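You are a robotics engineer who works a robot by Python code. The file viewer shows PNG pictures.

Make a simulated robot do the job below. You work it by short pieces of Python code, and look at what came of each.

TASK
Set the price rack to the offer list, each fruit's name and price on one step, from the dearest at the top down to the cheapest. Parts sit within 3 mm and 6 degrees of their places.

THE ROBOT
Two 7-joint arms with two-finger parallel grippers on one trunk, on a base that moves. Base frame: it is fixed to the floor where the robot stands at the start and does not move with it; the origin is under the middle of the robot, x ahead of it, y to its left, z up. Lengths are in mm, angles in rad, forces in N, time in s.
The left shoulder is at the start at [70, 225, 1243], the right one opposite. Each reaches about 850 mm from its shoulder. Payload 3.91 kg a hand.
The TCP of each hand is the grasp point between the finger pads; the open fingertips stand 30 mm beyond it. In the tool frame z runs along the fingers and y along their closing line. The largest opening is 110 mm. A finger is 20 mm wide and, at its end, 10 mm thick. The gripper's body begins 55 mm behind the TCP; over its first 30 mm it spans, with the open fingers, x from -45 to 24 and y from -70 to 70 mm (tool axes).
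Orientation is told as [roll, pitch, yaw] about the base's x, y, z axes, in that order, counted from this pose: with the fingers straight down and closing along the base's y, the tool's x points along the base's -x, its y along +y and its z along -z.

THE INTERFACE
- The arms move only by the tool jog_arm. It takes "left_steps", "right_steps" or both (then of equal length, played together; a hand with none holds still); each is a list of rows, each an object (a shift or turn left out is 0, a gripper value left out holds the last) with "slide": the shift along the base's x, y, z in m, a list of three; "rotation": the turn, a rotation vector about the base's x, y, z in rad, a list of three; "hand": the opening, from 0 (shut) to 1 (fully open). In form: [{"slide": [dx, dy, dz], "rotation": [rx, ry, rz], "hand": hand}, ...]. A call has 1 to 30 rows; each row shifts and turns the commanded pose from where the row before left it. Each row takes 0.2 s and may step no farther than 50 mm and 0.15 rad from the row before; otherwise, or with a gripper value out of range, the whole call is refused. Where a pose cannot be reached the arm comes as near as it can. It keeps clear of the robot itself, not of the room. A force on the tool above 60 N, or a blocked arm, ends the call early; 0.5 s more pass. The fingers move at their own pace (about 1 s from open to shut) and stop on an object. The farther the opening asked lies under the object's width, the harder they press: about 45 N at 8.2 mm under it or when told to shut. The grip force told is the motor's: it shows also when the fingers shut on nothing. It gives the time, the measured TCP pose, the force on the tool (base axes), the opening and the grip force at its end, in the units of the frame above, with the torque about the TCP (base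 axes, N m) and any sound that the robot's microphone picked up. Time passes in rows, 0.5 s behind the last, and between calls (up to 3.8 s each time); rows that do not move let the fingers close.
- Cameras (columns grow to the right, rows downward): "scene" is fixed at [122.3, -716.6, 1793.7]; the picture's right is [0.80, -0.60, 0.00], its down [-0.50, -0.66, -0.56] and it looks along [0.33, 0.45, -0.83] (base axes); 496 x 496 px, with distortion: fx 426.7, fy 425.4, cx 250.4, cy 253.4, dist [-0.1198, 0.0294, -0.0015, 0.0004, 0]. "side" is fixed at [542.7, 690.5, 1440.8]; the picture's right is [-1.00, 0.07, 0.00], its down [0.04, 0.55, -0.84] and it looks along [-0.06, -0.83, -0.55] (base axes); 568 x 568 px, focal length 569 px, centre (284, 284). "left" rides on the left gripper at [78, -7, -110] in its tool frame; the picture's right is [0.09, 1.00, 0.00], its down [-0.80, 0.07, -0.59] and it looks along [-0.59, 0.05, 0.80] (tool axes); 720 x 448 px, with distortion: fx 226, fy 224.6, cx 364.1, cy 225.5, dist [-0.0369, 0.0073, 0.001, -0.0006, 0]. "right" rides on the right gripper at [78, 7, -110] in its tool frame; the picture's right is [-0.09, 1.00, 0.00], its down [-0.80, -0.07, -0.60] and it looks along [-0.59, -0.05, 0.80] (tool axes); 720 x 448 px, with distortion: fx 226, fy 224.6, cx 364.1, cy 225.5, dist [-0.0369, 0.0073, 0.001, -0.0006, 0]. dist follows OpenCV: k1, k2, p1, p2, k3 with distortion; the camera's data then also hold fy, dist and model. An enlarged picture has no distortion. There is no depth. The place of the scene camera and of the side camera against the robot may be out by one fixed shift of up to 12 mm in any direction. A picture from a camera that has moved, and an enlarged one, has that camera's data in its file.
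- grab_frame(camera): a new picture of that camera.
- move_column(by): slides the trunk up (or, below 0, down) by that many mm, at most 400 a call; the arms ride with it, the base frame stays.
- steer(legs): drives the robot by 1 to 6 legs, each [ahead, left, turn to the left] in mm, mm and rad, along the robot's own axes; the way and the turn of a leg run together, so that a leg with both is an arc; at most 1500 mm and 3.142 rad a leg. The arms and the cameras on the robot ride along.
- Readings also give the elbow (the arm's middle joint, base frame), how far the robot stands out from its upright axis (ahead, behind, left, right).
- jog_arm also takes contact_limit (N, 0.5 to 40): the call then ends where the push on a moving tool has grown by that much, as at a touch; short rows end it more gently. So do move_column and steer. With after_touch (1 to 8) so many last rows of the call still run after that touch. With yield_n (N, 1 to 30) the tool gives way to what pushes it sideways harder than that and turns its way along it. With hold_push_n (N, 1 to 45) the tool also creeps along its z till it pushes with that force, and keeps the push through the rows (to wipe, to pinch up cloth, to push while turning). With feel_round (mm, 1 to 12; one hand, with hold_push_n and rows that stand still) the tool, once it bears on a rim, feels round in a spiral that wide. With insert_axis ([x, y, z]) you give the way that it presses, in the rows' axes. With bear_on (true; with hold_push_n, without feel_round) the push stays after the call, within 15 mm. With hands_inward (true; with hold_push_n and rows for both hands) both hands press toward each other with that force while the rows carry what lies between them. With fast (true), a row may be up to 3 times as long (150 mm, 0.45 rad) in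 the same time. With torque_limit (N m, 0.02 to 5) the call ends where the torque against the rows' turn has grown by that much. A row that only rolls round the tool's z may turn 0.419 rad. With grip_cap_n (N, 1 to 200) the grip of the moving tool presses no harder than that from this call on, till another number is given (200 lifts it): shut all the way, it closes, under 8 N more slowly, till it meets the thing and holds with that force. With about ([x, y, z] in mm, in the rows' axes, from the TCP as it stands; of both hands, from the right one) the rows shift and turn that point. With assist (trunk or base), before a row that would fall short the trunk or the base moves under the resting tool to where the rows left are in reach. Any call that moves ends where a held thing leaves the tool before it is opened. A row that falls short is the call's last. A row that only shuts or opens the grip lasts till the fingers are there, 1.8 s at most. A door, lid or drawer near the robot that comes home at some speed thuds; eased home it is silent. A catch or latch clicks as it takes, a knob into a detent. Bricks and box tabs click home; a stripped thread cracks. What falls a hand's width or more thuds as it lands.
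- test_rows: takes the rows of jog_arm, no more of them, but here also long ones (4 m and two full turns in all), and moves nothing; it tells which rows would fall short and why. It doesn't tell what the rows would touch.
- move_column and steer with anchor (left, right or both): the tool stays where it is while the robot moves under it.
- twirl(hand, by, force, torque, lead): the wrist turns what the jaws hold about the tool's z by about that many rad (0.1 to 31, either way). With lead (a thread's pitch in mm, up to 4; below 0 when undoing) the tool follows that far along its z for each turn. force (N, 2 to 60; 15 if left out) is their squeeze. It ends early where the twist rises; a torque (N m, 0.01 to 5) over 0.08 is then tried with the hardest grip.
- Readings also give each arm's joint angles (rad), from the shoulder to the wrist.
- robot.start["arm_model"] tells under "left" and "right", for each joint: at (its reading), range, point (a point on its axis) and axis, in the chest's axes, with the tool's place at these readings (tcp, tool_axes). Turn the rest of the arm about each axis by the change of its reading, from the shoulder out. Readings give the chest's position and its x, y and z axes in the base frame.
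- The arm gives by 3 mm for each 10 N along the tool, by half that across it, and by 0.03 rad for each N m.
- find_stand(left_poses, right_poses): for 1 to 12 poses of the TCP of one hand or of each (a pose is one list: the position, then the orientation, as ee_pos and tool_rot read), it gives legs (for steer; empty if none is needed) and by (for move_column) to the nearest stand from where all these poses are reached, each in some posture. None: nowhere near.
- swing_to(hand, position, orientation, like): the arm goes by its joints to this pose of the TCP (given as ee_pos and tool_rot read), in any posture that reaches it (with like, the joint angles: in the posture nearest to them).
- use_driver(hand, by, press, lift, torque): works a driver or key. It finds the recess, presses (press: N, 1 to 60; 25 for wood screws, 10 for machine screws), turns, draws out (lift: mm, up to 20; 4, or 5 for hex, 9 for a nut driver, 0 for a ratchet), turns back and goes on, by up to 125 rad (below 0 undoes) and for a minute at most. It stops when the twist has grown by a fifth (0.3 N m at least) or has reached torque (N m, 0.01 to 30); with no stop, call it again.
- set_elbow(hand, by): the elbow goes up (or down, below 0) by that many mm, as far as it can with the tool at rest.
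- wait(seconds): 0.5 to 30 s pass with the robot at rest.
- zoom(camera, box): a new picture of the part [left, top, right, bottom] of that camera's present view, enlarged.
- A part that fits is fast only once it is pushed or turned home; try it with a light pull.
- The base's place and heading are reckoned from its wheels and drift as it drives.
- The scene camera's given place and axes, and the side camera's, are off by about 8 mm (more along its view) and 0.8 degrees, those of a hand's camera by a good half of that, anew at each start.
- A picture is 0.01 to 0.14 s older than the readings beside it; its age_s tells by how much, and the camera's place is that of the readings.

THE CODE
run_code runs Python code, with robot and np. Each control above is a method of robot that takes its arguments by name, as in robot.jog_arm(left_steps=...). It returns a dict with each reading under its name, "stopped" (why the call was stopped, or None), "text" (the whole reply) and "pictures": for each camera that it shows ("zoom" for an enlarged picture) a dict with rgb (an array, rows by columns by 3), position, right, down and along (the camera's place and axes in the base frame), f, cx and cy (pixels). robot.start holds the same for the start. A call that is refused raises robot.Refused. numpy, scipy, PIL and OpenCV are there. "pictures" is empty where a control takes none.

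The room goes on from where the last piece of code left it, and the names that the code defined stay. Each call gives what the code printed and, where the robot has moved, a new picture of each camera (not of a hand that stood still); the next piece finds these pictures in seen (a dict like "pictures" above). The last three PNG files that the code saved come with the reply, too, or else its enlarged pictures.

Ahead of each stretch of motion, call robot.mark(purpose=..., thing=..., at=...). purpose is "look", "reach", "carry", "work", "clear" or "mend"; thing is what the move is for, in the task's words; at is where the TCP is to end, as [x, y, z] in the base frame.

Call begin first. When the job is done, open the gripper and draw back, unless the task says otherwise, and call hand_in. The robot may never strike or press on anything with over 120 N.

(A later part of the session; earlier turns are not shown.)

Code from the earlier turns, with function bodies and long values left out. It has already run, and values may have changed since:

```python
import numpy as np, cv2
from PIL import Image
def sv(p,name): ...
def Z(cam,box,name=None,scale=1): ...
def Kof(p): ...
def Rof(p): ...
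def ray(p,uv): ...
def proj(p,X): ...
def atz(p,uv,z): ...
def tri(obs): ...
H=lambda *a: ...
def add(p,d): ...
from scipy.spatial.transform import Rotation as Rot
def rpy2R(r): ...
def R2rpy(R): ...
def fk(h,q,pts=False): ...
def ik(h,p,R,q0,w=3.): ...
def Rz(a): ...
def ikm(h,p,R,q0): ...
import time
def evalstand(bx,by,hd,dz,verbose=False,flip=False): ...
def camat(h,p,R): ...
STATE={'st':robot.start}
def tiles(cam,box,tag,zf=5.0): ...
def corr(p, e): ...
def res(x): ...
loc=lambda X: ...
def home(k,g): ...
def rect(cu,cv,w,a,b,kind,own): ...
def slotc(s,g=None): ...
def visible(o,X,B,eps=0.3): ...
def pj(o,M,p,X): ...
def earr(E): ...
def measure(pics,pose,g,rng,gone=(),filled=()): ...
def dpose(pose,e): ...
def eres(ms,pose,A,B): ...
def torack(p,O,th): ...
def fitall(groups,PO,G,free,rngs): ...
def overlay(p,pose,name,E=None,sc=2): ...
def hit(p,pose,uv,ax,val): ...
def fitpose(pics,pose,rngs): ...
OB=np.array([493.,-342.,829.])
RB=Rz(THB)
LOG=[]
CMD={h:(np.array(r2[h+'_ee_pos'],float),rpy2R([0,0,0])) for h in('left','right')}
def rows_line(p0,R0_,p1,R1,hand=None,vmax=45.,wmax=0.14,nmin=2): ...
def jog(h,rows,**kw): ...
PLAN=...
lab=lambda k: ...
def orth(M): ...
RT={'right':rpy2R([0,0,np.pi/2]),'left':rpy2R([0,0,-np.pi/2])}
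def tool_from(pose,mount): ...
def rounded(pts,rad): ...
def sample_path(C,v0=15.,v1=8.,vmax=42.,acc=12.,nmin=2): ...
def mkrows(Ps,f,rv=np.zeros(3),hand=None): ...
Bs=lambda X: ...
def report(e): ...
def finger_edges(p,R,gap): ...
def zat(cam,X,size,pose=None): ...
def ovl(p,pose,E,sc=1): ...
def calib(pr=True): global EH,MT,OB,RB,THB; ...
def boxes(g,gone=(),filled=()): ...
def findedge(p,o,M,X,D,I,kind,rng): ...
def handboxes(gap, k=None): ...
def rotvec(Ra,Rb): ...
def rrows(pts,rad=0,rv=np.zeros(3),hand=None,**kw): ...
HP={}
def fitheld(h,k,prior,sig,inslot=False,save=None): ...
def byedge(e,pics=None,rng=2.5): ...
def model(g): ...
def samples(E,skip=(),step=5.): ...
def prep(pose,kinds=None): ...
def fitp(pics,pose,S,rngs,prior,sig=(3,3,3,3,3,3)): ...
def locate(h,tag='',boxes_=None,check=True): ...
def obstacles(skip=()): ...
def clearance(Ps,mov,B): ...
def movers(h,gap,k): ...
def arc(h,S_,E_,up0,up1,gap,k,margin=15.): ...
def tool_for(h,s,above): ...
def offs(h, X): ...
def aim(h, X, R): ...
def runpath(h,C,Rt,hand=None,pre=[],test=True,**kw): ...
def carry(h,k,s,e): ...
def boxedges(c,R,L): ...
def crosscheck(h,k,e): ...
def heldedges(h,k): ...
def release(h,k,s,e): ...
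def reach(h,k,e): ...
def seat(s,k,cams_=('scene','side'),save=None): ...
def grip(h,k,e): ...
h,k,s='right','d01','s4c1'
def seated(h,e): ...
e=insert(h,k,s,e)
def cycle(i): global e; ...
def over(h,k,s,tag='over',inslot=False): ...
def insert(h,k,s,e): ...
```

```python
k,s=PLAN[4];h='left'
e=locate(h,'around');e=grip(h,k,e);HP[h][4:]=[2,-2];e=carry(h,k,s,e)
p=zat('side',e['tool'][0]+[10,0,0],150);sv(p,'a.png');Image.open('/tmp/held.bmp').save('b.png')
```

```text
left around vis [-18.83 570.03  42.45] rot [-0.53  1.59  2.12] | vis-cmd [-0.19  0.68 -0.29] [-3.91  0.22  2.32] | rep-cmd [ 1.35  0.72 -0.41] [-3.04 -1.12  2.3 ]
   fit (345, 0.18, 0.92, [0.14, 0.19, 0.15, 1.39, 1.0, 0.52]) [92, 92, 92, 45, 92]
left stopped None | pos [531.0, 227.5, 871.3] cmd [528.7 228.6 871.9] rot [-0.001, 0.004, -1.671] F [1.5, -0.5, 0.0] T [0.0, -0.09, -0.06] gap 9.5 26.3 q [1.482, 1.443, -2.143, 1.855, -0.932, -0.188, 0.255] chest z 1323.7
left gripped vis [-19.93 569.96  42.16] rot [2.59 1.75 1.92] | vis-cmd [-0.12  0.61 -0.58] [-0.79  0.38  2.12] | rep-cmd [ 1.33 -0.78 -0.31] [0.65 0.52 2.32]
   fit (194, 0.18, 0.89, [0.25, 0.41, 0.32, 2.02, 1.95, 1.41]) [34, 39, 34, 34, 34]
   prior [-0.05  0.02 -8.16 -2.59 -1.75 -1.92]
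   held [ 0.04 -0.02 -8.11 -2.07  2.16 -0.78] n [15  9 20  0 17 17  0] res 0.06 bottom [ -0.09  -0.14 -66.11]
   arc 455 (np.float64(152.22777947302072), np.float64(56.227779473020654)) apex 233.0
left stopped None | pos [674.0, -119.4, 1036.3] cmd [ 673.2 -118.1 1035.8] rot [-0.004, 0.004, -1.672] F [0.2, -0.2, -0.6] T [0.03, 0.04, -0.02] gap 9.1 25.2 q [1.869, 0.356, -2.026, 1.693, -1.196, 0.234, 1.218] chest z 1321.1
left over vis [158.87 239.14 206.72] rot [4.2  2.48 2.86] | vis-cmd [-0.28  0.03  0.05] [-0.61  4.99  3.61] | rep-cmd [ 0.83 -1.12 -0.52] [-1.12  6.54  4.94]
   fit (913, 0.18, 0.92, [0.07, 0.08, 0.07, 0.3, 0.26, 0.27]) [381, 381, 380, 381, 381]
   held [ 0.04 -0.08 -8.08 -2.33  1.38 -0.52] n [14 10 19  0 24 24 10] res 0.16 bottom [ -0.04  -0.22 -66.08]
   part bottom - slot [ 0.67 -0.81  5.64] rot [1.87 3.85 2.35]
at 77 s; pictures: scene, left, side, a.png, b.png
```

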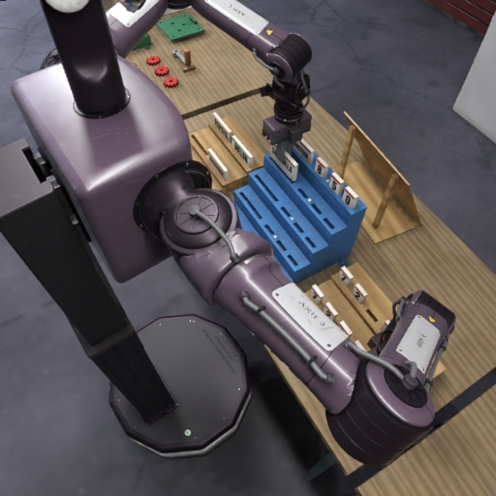

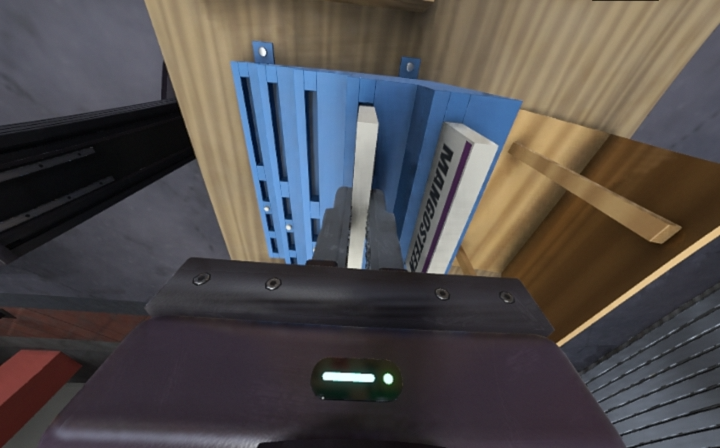

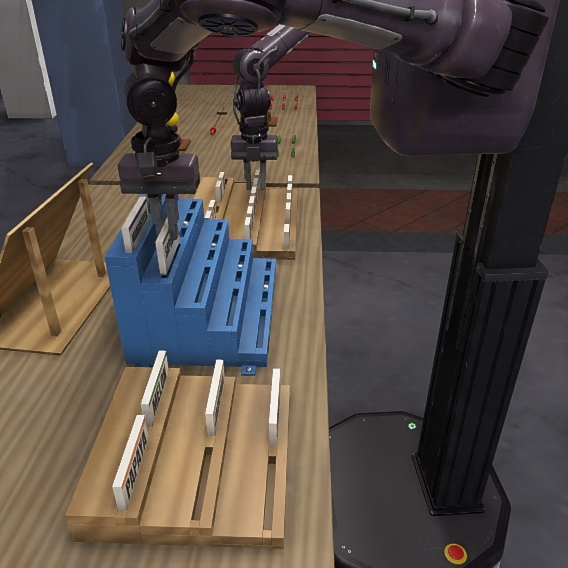

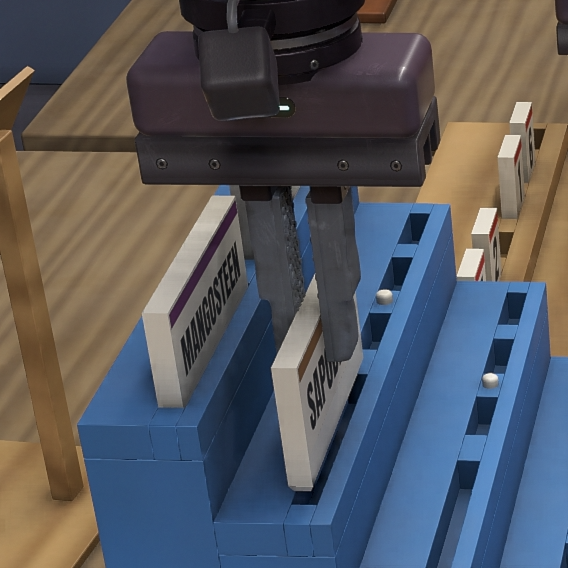

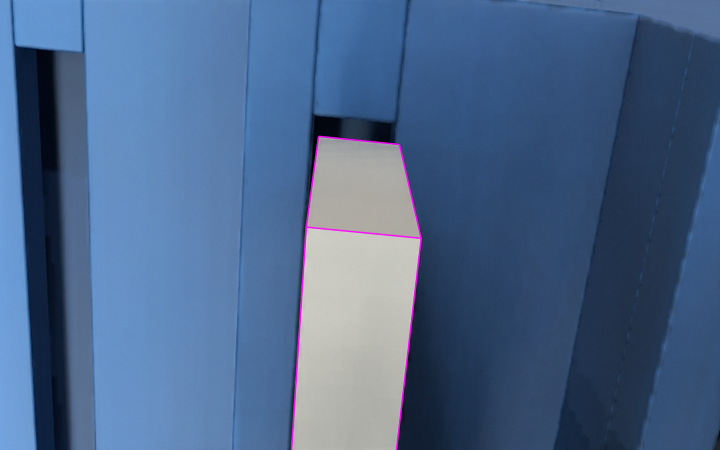

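```python
e=insert(h,k,s,e);seated(h,e);release(h,k,s,e);reach(h,'n00',e);locate(h,'around');seat(s,k)
```

```text
left stopped None | pos [672.9, -118.1, 1014.7] cmd [ 672.6 -117.4 1013.8] rot [-0.004, 0.004, -1.672] F [-0.3, 1.4, -0.2] T [0.0, 0.0, -0.03] gap 9.1 25.3 q [1.827, 0.349, -2.044, 1.679, -1.168, 0.197, 1.213] chest z 1321.2
left in vis [158.04 240.03 185.94] rot [2.94 1.8  3.16] | vis-cmd [-0.45  0.26  1.31] [-1.87  4.31  3.9 ] | rep-cmd [ 0.55 -0.73  1.89] [-0.74  6.34  2.84]
   fit (805, 0.18, 0.93, [0.07, 0.07, 0.07, 0.28, 0.28, 0.27]) [337, 337, 337, 337, 337]
   held [ 0.04 -0.07 -8.08 -0.89  1.13 -0.53] n [14 10 19  0 17 17  0] res 0.07 bottom [ -0.03  -0.12 -66.08]
   part bottom - slot [ -0.11   0.1  -15.14] rot [2.04 2.93 2.63]
left stopped None | pos [672.4, -118.7, 1014.4] cmd [ 672.6 -117.4 1013.8] rot [-0.004, 0.004, -1.672] F [-0.4, 0.1, 0.1] T [-0.02, -0.02, 0.02] gap 24.0 0.0 q [1.826, 0.354, -2.044, 1.686, -1.168, 0.194, 1.213] chest z 1321.1
   arc 335 (np.float64(76.1618105355797), np.float64(40.161810535579704)) apex 231.0
left stopped None | pos [516.5, 98.7, 870.8] cmd [515.4  99.4 871.4] rot [-0.001, 0.003, -1.672] F [0.7, -0.4, -0.2] T [-0.01, 0.03, -0.02] gap 24.0 0.1 q [1.438, 1.189, -2.154, 2.058, -0.942, -0.358, 0.668] chest z 1325.0
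left around vis [-20.9  440.7   42.23] rot [ 0.33 -0.51  2.11] | vis-cmd [-0.98  1.17 -0.02] [-2.46  1.95  4.48] | rep-cmd [0.24 0.36 0.22] [-2.99  2.31  6.42]
   fit (419, 0.18, 0.86, [0.07, 0.13, 0.07, 0.96, 0.51, 0.31]) [128, 128, 95, 128, 128]
at 84 s; pictures: scene, left, side, a.png
```

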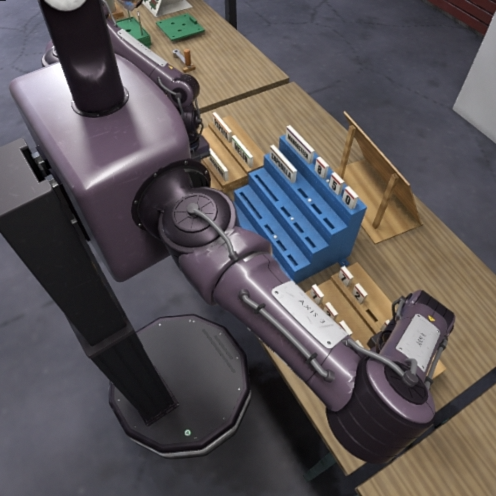

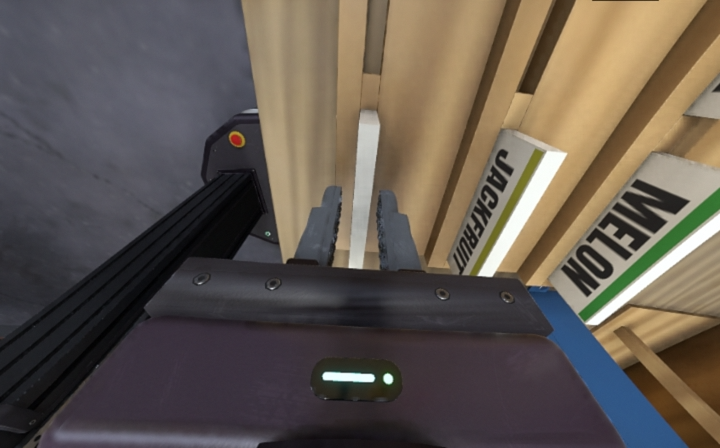

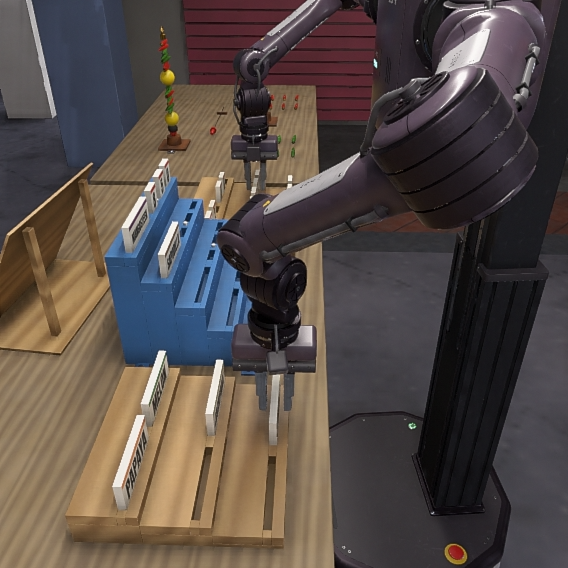

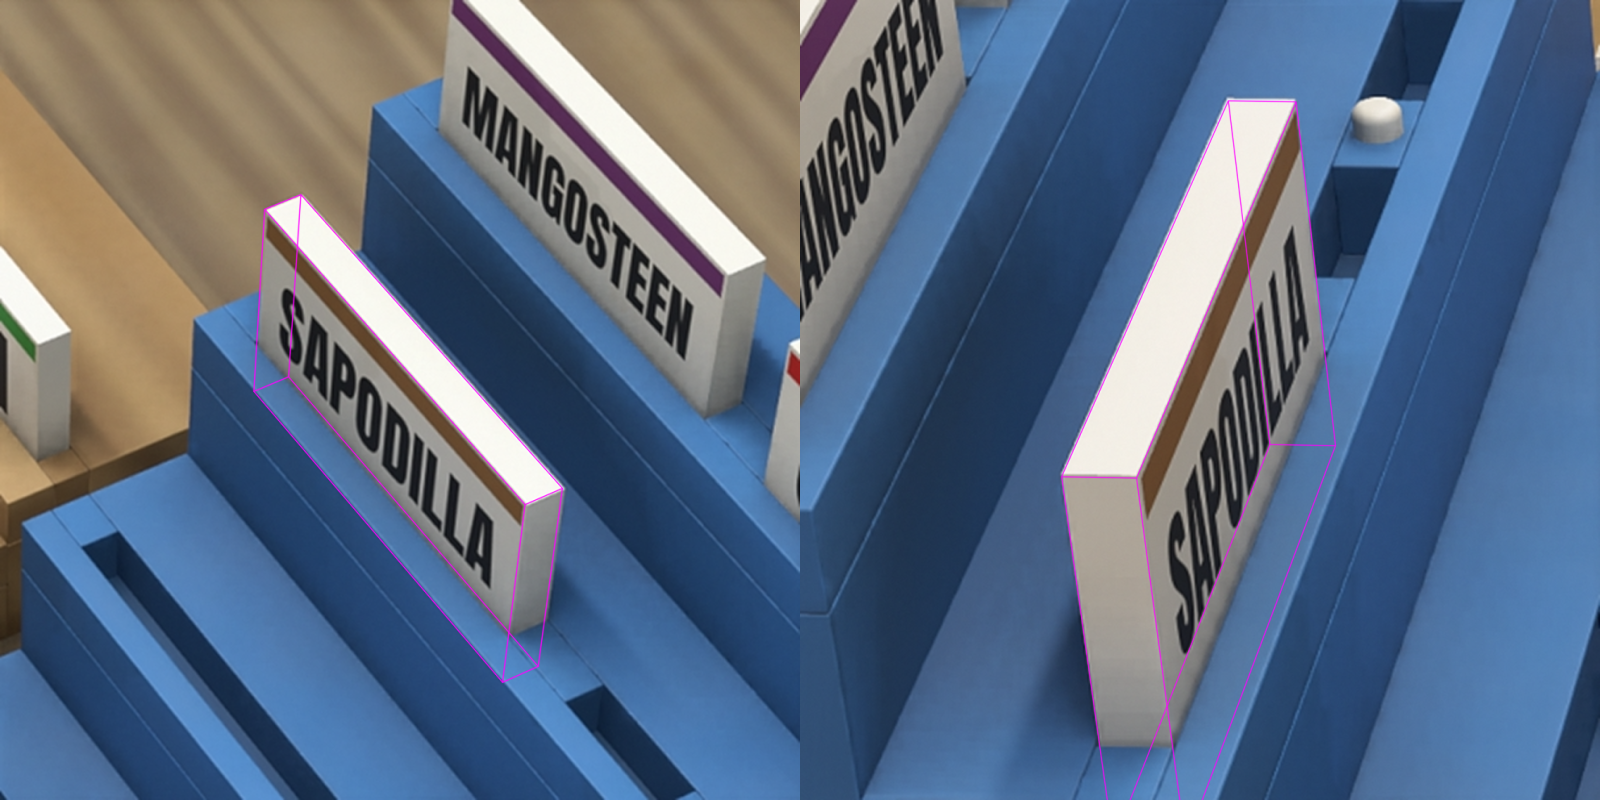

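```python
cycle(5)
```

```text
===== 5 digit 5 s3c1
right around vis [  64.65 -299.89   57.12] rot [4.72 1.86 0.6 ] | vis-cmd [-3.32 -1.84  0.08] [3.34 2.84 0.92] | rep-cmd [-3.   -1.96  1.14] [2.83 2.95 1.48]
   fit (502, 0.17, 0.91, [0.06, 0.09, 0.03, 0.67, 0.39, 0.27]) [162, 162, 162, 162, 162]
right stopped None | pos [525.1, -646.1, 885.0] cmd [ 528.2 -643.3  886.2] rot [0.003, 0.004, 1.468] F [0.9, 0.1, 0.0] T [0.02, 0.02, 0.02] gap 8.8 21.8 q [1.716, 1.518, -2.332, 1.819, -0.97, -0.14, 0.356] chest z 1325.0
right gripped vis [  65.06 -299.13   56.69] rot [-5.08  1.66  0.99] | vis-cmd [-3.26 -1.07 -0.34] [-1.74  2.64  1.3 ] | rep-cmd [-3.06  0.06  0.85] [0.1  3.49 1.06]
   fit (367, 0.16, 0.93, [0.07, 0.1, 0.04, 0.71, 0.39, 0.3]) [135, 135, 134, 135, 134]
   prior [-0.04  0.17 -7.69  5.08 -1.66 -0.99]
   held [-0.02  0.04 -7.56  5.96  0.32  0.3 ] n [ 9  8 17 20  4 34  0] res 0.08 bottom [ -0.03   0.38 -65.56]
   arc 536 (np.float64(175.77003886678202), np.float64(67.77003886678202)) apex 246.0
right stopped None | pos [661.7, -216.2, 1036.7] cmd [ 665.  -214.2 1035.7] rot [0.0, 0.006, 1.47] F [-0.5, 0.3, 0.4] T [-0.01, 0.0, -0.01] gap 8.7 21.9 q [1.864, 0.234, -2.005, 1.665, -1.187, 0.244, 1.518] chest z 1322.3
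right over vis [156.71 141.65 207.12] rot [-5.79 -1.78  0.84] | vis-cmd [-4.06 -1.11  0.6 ] [ 1.55 -1.63 -1.87] | rep-cmd [-3.89 -0.89 -1.07] [ 2.23  1.44 -2.73]
   fit (1130, 0.18, 0.92, [0.06, 0.07, 0.06, 0.27, 0.23, 0.23]) [450, 450, 450, 450, 450]
   held [-0.    0.07 -7.51  4.91 -0.48  0.26] n [ 8  8 39 20 16 44 10] res 0.16 bottom [  0.03   0.35 -65.51]
   part bottom - slot [-1.15 -1.38  6.62] rot [-0.88 -2.26  1.11]
right stopped None | pos [664.6, -215.0, 1014.6] cmd [ 666.3 -213.1 1012.6] rot [0.002, 0.006, 1.47] F [-1.6, 0.1, 2.4] T [0.02, 0.13, -0.02] gap 8.7 21.6 q [1.819, 0.218, -2.026, 1.634, -1.161, 0.215, 1.506] chest z 1322.4
right in vis [158.3  142.43 185.97] rot [-4.84 -1.16  0.45] | vis-cmd [-3.62 -1.55  2.47] [ 2.49 -1.01 -2.26] | rep-cmd [-2.87 -1.1   0.99] [ 1.45  1.05 -4.39]
   fit (1037, 0.18, 0.91, [0.06, 0.07, 0.06, 0.27, 0.22, 0.23]) [428, 428, 428, 428, 428]
   held [-0.01  0.04 -7.45  4.86  0.27  0.42] n [ 6  8 39 20 23 34  0] res 0.23 bottom [ -0.03   0.32 -65.45]
   part bottom - slot [  0.35  -0.57 -14.48] rot [ 0.02 -0.88  0.87]
right stopped None | pos [664.3, -215.0, 1013.4] cmd [ 666.3 -213.1 1012.6] rot [0.001, 0.009, 1.469] F [0.5, -0.4, 0.3] T [-0.01, -0.03, -0.01] gap 24.2 0.1 q [1.817, 0.215, -2.026, 1.63, -1.162, 0.215, 1.506] chest z 1322.3
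   arc 336 (np.float64(77.03374359608932), np.float64(65.03374359608932)) apex 236.0
right stopped None | pos [628.3, -486.6, 901.3] cmd [ 629.7 -485.   901. ] rot [0.001, 0.004, 1.47] F [-0.2, 0.5, 0.6] T [0.01, 0.0, 0.02] gap 24.2 0.1 q [1.611, 0.976, -2.164, 1.778, -1.018, -0.089, 0.873] chest z 1323.6
right around vis [ 149.38 -131.53   72.42] rot [-1.92  1.63  1.14] | vis-cmd [-3.85 -1.31  0.55] [-2.2   1.54  0.88] | rep-cmd [-3.26 -0.87 -0.87] [-3.37  2.57  1.02]
   fit (477, 0.13, 0.93, [0.06, 0.08, 0.04, 0.54, 0.33, 0.25]) [170, 170, 170, 170, 170]
at 95 s; pictures: scene, right, side, a.png
```

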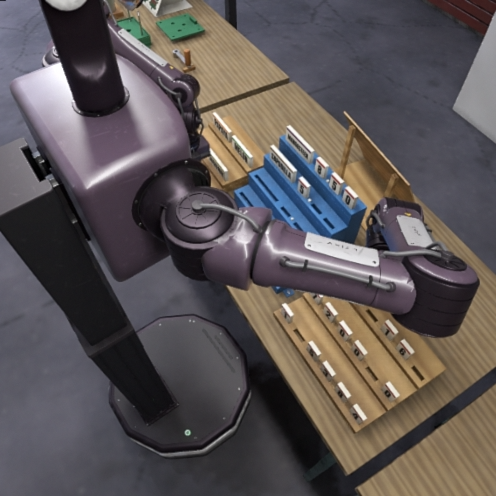

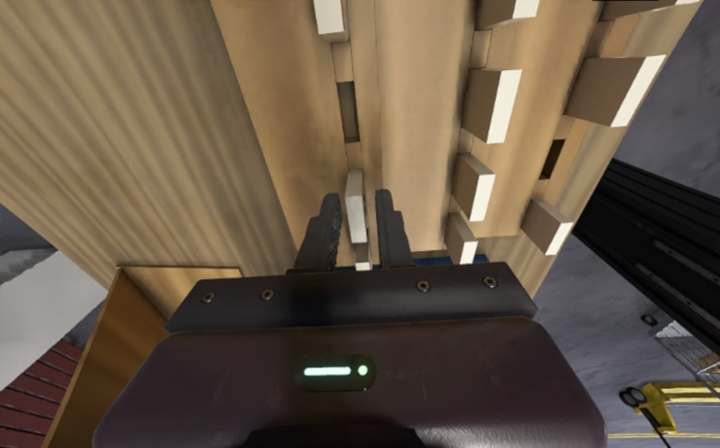

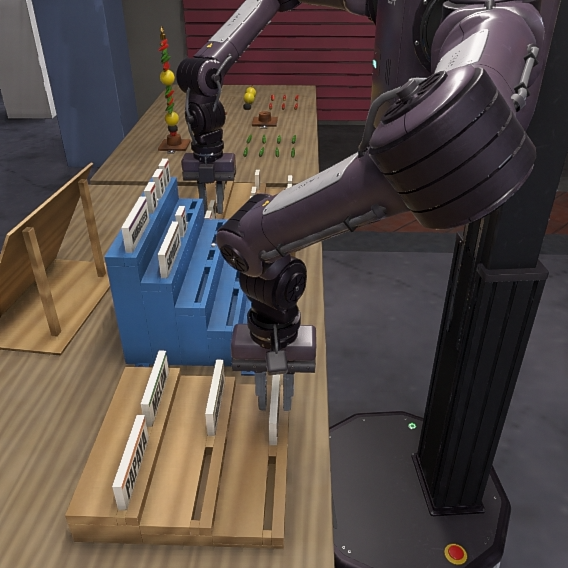

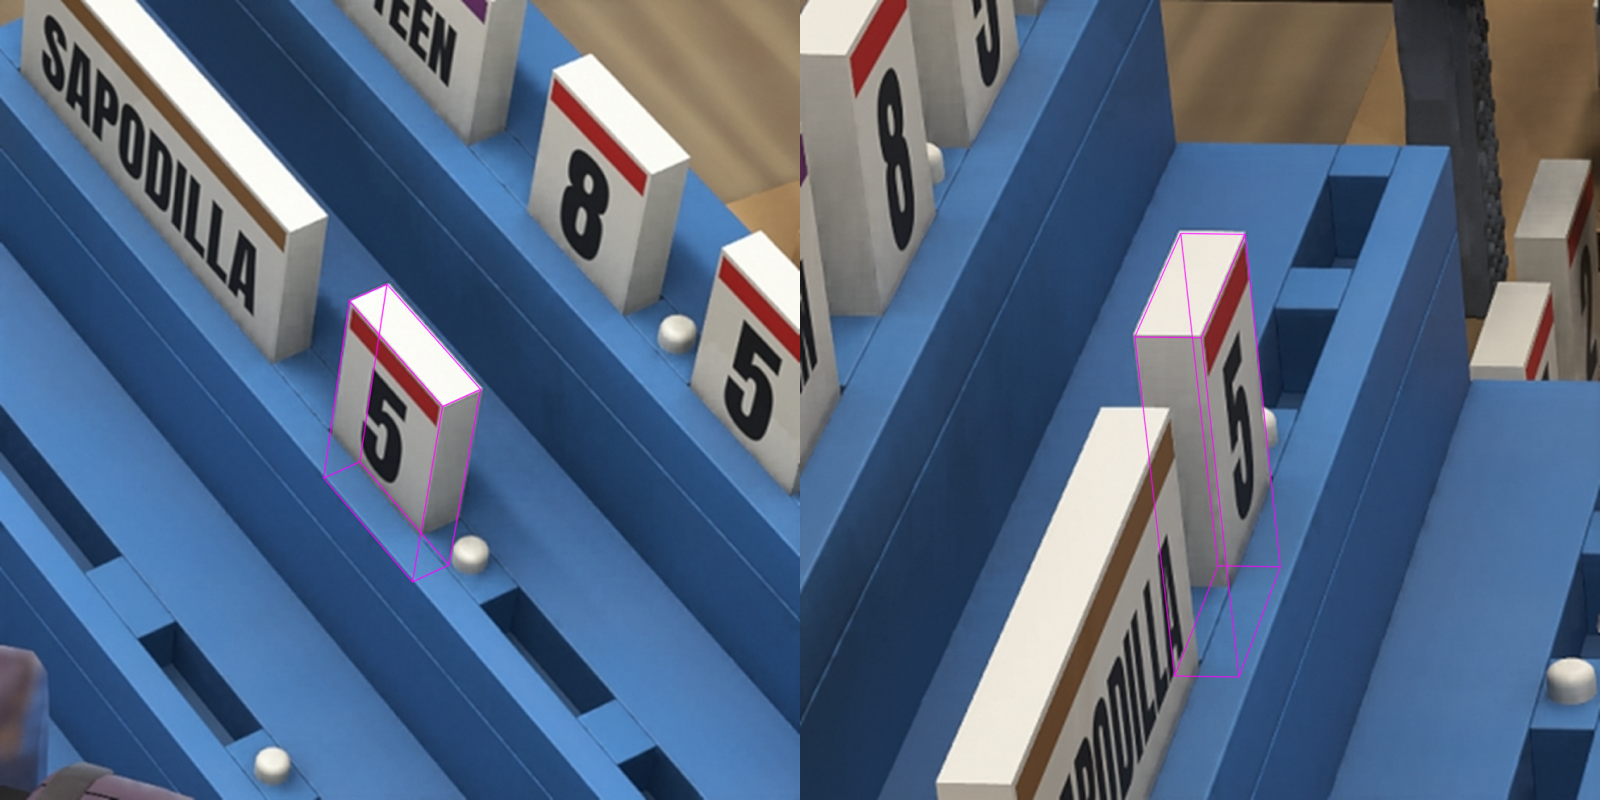

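```python
def insert(h,k,s,e):
    b=e['bottom'];rv=-e['prot']/1000;rv=np.where(abs(rv)>0.005,rv,0)
    assert abs(b[0])<4 and abs(b[1])<4 and 2<b[2]<11 and abs(rv).max()<0.05 and HP[h+'n'][6]>=4
    d=-b-np.cross(rv,[0,0,-66.]);dz=b[2]+17.0
    rows=[dict(slide=(RB@[d[0],d[1],-2.5]/1000).tolist(),rotation=(RB@rv).tolist())]+[dict(slide=[0,0,-(dz-4.5)/4/1000])]*4+[dict(slide=[0,0,-0.002])]
    r=jog(h,rows,contact_limit=10)
    e=over(h,k,s,'in',True);e['stopped']=r['stopped']
    if r['stopped']:
        print(r['text']);pa,Ra=aim(h,*e['tool']);CMD[h]=(Bs(pa),CMD[h][1])
    return e
t=time.time();cycle(6);print(time.time()-t);cycle(7)
```

```text
===== 6 digit 2 s3c2
right stopped None | pos [628.8, -486.6, 901.0] cmd [ 630.4 -485.   901. ] rot [0.006, 0.005, 1.47] F [0.7, -0.1, 0.4] T [-0.01, 0.04, 0.0] gap 9.4 23.1 q [1.609, 0.972, -2.162, 1.773, -1.019, -0.086, 0.871] chest z 1323.6
right gripped vis [ 149.99 -131.24   72.29] rot [-2.72  4.05  1.18] | vis-cmd [-3.86 -1.02  0.42] [-3.    3.96  0.91] | rep-cmd [-3.19 -0.37  0.89] [-2.48  4.91  1.21]
   fit (329, 0.15, 0.96, [0.07, 0.09, 0.05, 0.59, 0.36, 0.32]) [124, 123, 124, 124, 124]
   prior [ 0.04  0.26 -8.28  2.72 -4.05 -1.18]
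   held [ 0.08  0.3  -8.16  4.71  1.22  2.33] n [ 0  8 29 18  2 30  0] res 0.08 bottom [  0.01   0.58 -66.16]
   arc 290 (np.float64(140.11830496738588), np.float64(32.11830496738588)) apex 227.0
right stopped None | pos [657.2, -275.8, 1037.0] cmd [ 659.7 -273.4 1035.9] rot [0.0, 0.006, 1.469] F [-0.8, -0.7, 0.6] T [0.01, 0.0, 0.0] gap 9.4 22.5 q [1.836, 0.431, -1.972, 1.777, -1.246, 0.176, 1.426] chest z 1323.1
right over vis [158.16  82.01 207.34] rot [-6.15  1.32  0.25] | vis-cmd [-3.34 -1.24  0.54] [-0.56  0.89 -2.14] | rep-cmd [-3.33 -1.26 -0.29] [ 1.24  1.5  -1.88]
   fit (1151, 0.14, 0.92, [0.07, 0.06, 0.06, 0.24, 0.23, 0.24]) [458, 458, 458, 458, 458]
   held [ 0.06  0.25 -8.1   1.31  0.09 -0.65] n [ 2  8 32 20 29 45 10] res 0.16 bottom [  0.06   0.33 -66.1 ]
   part bottom - slot [ 0.13 -1.07  6.24] rot [-4.84  1.41 -0.41]
right stopped None | pos [656.6, -273.6, 1014.4] cmd [ 659.7 -272.4 1012.7] rot [-0.001, 0.006, 1.469] F [0.2, -1.4, 3.4] T [0.02, -0.02, 0.0] gap 9.4 22.6 q [1.808, 0.414, -2.011, 1.761, -1.199, 0.147, 1.429] chest z 1323.1
right in vis [157.58  83.3  185.35] rot [-6.59  0.21  0.2 ] | vis-cmd [-3.79 -1.02  1.79] [-1.   -0.22 -2.18] | rep-cmd [-2.2  -0.7   0.55] [-0.25 -0.12 -1.82]
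   fit (1013, 0.14, 0.92, [0.06, 0.06, 0.05, 0.24, 0.22, 0.24]) [430, 430, 430, 430, 430]
   held [ 0.06  0.29 -8.06  6.81 -1.63  0.52] n [ 3  8 27 20 11 34  0] res 0.14 bottom [  0.16   0.68 -66.06]
   part bottom - slot [ -0.27   0.54 -15.71] rot [ 0.21 -1.42  0.72]
right stopped None | pos [656.5, -274.2, 1013.5] cmd [ 659.7 -272.4 1012.7] rot [0.0, 0.006, 1.469] F [0.6, 0.3, 0.9] T [0.02, -0.01, -0.01] gap 24.2 0.0 q [1.808, 0.414, -2.012, 1.761, -1.199, 0.147, 1.428] chest z 1323.0
   arc 338 (np.float64(54.856982682728514), np.float64(54.856982682728514)) apex 225.0
right stopped None | pos [535.4, -534.5, 886.2] cmd [ 539.6 -531.8  885.9] rot [0.002, 0.006, 1.468] F [0.7, 0.7, 1.1] T [-0.01, 0.02, -0.01] gap 24.2 0.0 q [1.524, 1.311, -2.157, 1.991, -0.988, -0.258, 0.709] chest z 1321.0
right around vis [  63.4  -188.68   56.72] rot [-3.4   1.99  0.38] | vis-cmd [-4.96 -2.69 -0.05] [-2.7   3.04  1.02] | rep-cmd [-3.73 -2.54 -1.87] [-2.48  2.21 -0.64]
   fit (606, 0.16, 0.85, [0.06, 0.07, 0.03, 0.55, 0.33, 0.24]) [168, 168, 169, 169, 168]
43.675615310668945
===== 7 digit 0 s3c3
right stopped None | pos [537.8, -534.9, 887.1] cmd [ 541.2 -532.   885.9] rot [0.002, 0.002, 1.47] F [-2.3, -2.8, 1.9] T [-0.15, 0.07, 0.05] gap 8.8 22.7 q [1.524, 1.309, -2.154, 1.984, -0.988, -0.251, 0.707] chest z 1321.0
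right gripped vis [  65.44 -188.44   57.18] rot [3.79 1.21 0.07] | vis-cmd [-4.52 -2.45  0.41] [4.49 2.25 0.71] | rep-cmd [-4.4  -2.02  1.01] [1.13 2.68 0.78]
   fit (481, 0.19, 0.84, [0.06, 0.07, 0.03, 0.58, 0.34, 0.27]) [127, 127, 127, 127, 127]
   prior [-0.43  1.41 -8.19 -3.79 -1.21 -0.07]
   held [ 0.02  1.34 -8.03 -2.34  1.54 -1.12] n [ 0  9 16 20 12 32  0] res 0.12 bottom [ -0.07   1.21 -66.03]
   arc 308 (np.float64(119.53538270033854), np.float64(35.53538270033855)) apex 223.0
right stopped None | pos [650.7, -326.9, 1037.7] cmd [ 654.4 -326.  1035.8] rot [0.0, 0.004, 1.47] F [-0.5, -0.1, 0.3] T [-0.01, -0.01, 0.02] gap 8.8 22.1 q [1.857, 0.602, -1.997, 1.868, -1.253, 0.147, 1.342] chest z 1323.9
right over vis [157.52  29.34 207.77] rot [ 0.3  -0.18  0.8 ] | vis-cmd [-4.06 -1.11  1.13] [-2.08  0.1  -1.46] | rep-cmd [-2.95  0.09  1.28] [-0.21  0.39 -3.8 ]
   fit (1047, 0.14, 0.93, [0.09, 0.07, 0.08, 0.28, 0.3, 0.23]) [446, 446, 446, 446, 446]
   held [ 0.02  1.42 -8.    2.36 -0.68 -1.24] n [ 4  3 27 19 39 44 10] res 0.15 bottom [  0.06   1.55 -66.  ]
   part bottom - slot [-0.41 -0.09  6.78] rot [ 2.66 -0.85 -0.43]
right stopped None | pos [651.8, -327.2, 1013.5] cmd [ 654.8 -325.9 1012. ] rot [0.0, 0.004, 1.47] F [0.5, -0.7, 3.7] T [-0.11, 0.04, 0.04] gap 8.8 22.1 q [1.808, 0.59, -2.016, 1.843, -1.22, 0.105, 1.33] chest z 1324.0
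right in vis [157.78  29.14 185.77] rot [0.04 0.36 0.51] | vis-cmd [-4.21 -1.4   2.9 ] [-2.35  0.64 -1.76] | rep-cmd [-2.49 -1.2   2.97] [-2.75 -0.68 -3.21]
   fit (940, 0.16, 0.92, [0.08, 0.06, 0.08, 0.29, 0.31, 0.24]) [391, 391, 391, 391, 391]
   held [ 0.03  1.39 -7.94  3.21 -0.17 -1.36] n [ 0  9 25 18 26 34  0] res 0.18 bottom [  0.04   1.58 -65.94]
   part bottom - slot [ -0.2   -0.28 -15.17] rot [ 3.25  0.19 -0.85]
right stopped None | pos [652.0, -327.3, 1013.6] cmd [ 654.8 -325.9 1012. ] rot [0.004, 0.004, 1.47] F [0.1, 0.5, 0.7] T [0.0, 0.03, 0.0] gap 23.9 0.1 q [1.808, 0.588, -2.014, 1.841, -1.223, 0.108, 1.328] chest z 1323.9
   arc 379 (np.float64(60.759567952917685), np.float64(48.759567952917685)) apex 226.0
right stopped None | pos [447.4, -582.4, 872.2] cmd [ 449.3 -578.8  871.1] rot [0.004, 0.002, 1.47] F [-0.4, 0.4, -0.2] T [-0.03, 0.03, 0.01] gap 23.9 0.0 q [1.499, 1.649, -2.26, 2.1, -0.881, -0.353, 0.422] chest z 1322.9
right around vis [ -20.15 -244.46   42.47] rot [-1.86  3.78  1.34] | vis-cmd [-3.45 -2.56  0.48] [0.99 5.51 2.11] | rep-cmd [-1.93 -3.43  1.47] [0.63 5.31 1.52]
   fit (527, 0.23, 0.84, [0.06, 0.09, 0.05, 0.67, 0.43, 0.29]) [139, 139, 139, 68, 139]
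at 117 s; pictures: scene, right, side, a.png
```

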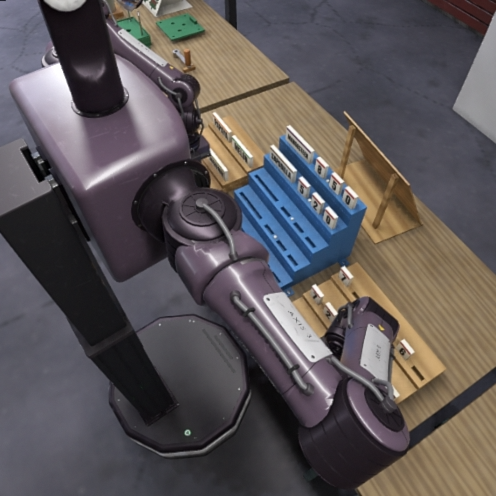

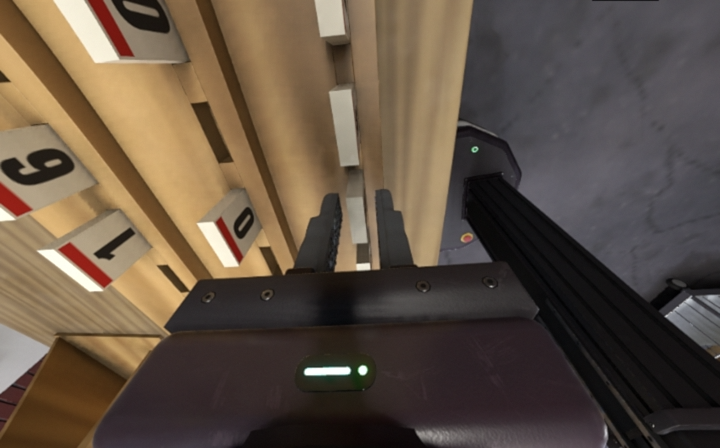

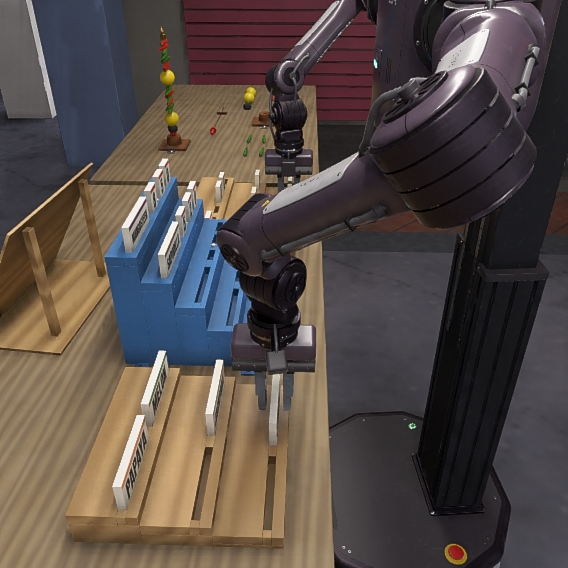

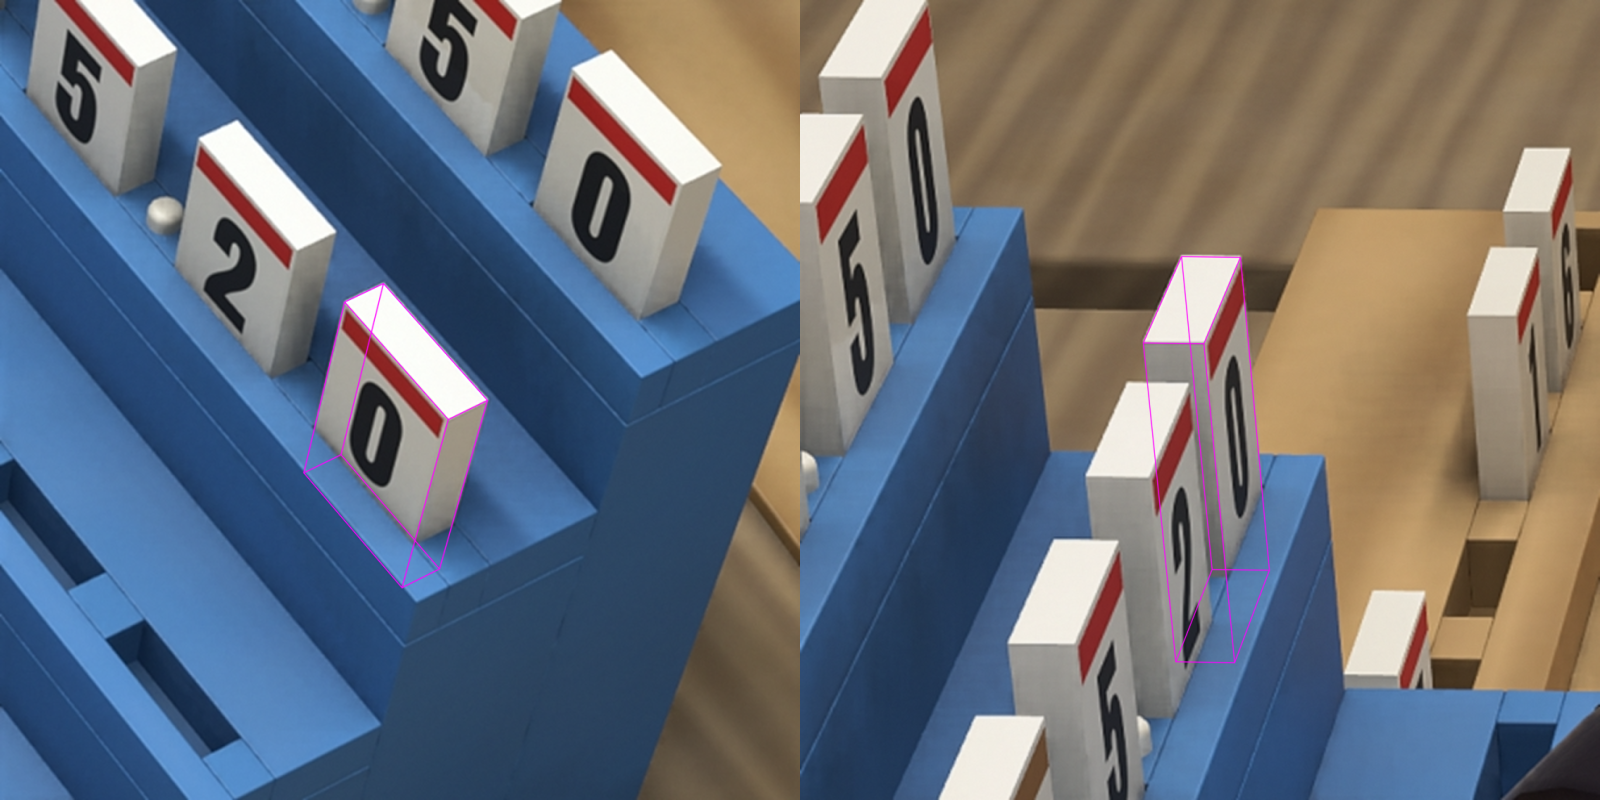

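```python
def offs(h,X):
    D=[(tool_from(e['pose'],MT[h]),e['cmd']) for e in LOG if e['h']==h and e['tag'] in('hover','around','over')]
    Xs=np.array([t[0] for t,c in D]);Y=np.array([np.r_[t[0]-RB.T@(c[0]-OB),1000*rotvec(t[1],RB.T@c[1])] for t,c in D]);ts=np.arange(len(Xs))
    kf=lambda a,b,ta,tb:6+1.5*np.exp(-((a[:,None]-b[None])**2).sum(2)/(2*300**2))+0.06*np.minimum(ta[:,None],tb[None])
    return (kf(np.atleast_2d(X),Xs,np.array([len(Xs)]),ts)@np.linalg.solve(kf(Xs,Xs,ts,ts)+0.2*np.eye(len(Xs)),Y))[0]
cycle(8)
```

```text
===== 8 name PINEAPPLE s2cn
left around vis [-20.2  440.34  42.44] rot [-0.14 -0.62  1.89] | vis-cmd [-0.28  0.8   0.19] [-2.93  1.84  4.26] | rep-cmd [ 0.87  0.19 -0.65] [-3.29  2.41  5.48]
   fit (412, 0.19, 0.86, [0.07, 0.12, 0.07, 0.94, 0.53, 0.31]) [128, 128, 98, 128, 128]
left stopped None | pos [517.7, 99.1, 871.2] cmd [515.6  99.4 871.4] rot [-0.003, 0.004, -1.671] F [-0.2, 0.0, -0.1] T [0.02, -0.02, -0.01] gap 9.4 25.5 q [1.447, 1.182, -2.161, 2.054, -0.946, -0.351, 0.674] chest z 1322.8
left gripped vis [-19.69 440.67  41.55] rot [2.19 3.07 2.35] | vis-cmd [ 0.03  1.13 -0.7 ] [-0.6   5.53  4.72] | rep-cmd [ 0.94 -0.34 -0.25] [-2.21  5.04  5.26]
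   fit (254, 0.31, 0.72, [0.08, 0.16, 0.11, 1.1, 0.71, 0.49]) [81, 81, 61, 61, 81]
   prior [-0.29 -0.68 -7.55 -2.19 -3.07 -2.35]
   held [ 0.01 -0.91 -7.47 -0.03 -3.39 -1.43] n [14 10 20  0 17 17  0] res 0.14 bottom [  0.2   -0.91 -65.47]
   arc 278 (np.float64(35.72269049025688), np.float64(47.72269049025688)) apex 177.0
left stopped None | pos [625.3, -112.2, 989.9] cmd [ 625.  -111.9  990.3] rot [0.003, 0.001, -1.679] F [0.4, 0.8, -0.9] T [0.0, 0.03, 0.0] gap 9.4 25.5 q [1.716, 0.445, -1.97, 1.847, -1.21, 0.031, 1.274] chest z 1322.2
left over vis [109.37 241.23 160.97] rot [-1.96 -4.35 -5.85] | vis-cmd [-1.17  0.79 -0.18] [-3.32  1.3  -3.54] | rep-cmd [-0.76 -0.31 -0.32] [-3.21  2.97 -3.68]
   fit (634, 0.23, 0.92, [0.1, 0.08, 0.07, 0.35, 0.38, 0.37]) [233, 234, 212, 233, 233]
   held [ 0.03 -0.95 -7.44 -0.46 -1.23 -1.18] n [14 10 19  0 24 24 10] res 0.15 bottom [  0.1   -0.98 -65.44]
   part bottom - slot [-0.25  0.12  5.53] rot [-2.41 -5.58 -7.02]
left stopped None | pos [626.8, -111.9, 968.7] cmd [ 625.6 -112.1  967.8] rot [0.003, 0.0, -1.669] F [0.6, -0.6, 1.6] T [0.03, 0.0, -0.05] gap 9.4 25.5 q [1.674, 0.433, -1.991, 1.813, -1.18, -0.003, 1.26] chest z 1322.2
left in vis [109.94 241.75 140.59] rot [-1.45 -3.55  2.28] | vis-cmd [-1.22  1.43  1.97] [-2.83 -3.5  -2.42] | rep-cmd [-0.36  0.88  1.05] [-2.45 -3.13 -2.36]
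   fit (547, 0.26, 0.9, [0.09, 0.08, 0.07, 0.38, 0.36, 0.36]) [207, 207, 206, 207, 207]
   held [ 0.02 -0.92 -7.44  2.47 -0.66 -0.9 ] n [14 10 20  0 17 17  0] res 0.09 bottom [  0.06  -0.78 -65.44]
   part bottom - slot [  0.23   0.87 -14.85] rot [ 1.02 -4.21  1.38]
left stopped None | pos [626.4, -112.3, 966.9] cmd [ 625.6 -112.1  967.8] rot [0.001, 0.002, -1.669] F [0.2, 0.2, 0.1] T [0.0, -0.02, 0.0] gap 24.0 0.1 q [1.672, 0.431, -1.991, 1.812, -1.18, -0.005, 1.262] chest z 1322.1
   arc 398 (np.float64(133.60324857850006), np.float64(49.603248578500065)) apex 220.0
left stopped None | pos [698.8, 211.0, 901.9] cmd [698.7 211.1 901.7] rot [0.0, 0.004, -1.671] F [0.1, 0.2, 1.3] T [-0.01, -0.02, -0.03] gap 24.0 0.0 q [1.6, 0.944, -2.176, 1.354, -1.0, 0.129, 0.346] chest z 1322.9
left around vis [149.99 570.45  72.65] rot [ 3.07 -0.59  2.06] | vis-cmd [-1.06  1.22  0.04] [-0.59 -1.04  1.8 ] | rep-cmd [0.23 0.33 0.55] [-0.99 -1.25  1.94]
   fit (366, 0.12, 0.97, [0.1, 0.14, 0.16, 1.0, 0.7, 0.54]) [62, 62, 62, 62, 62]
at 128 s; pictures: scene, left, side, a.png
```

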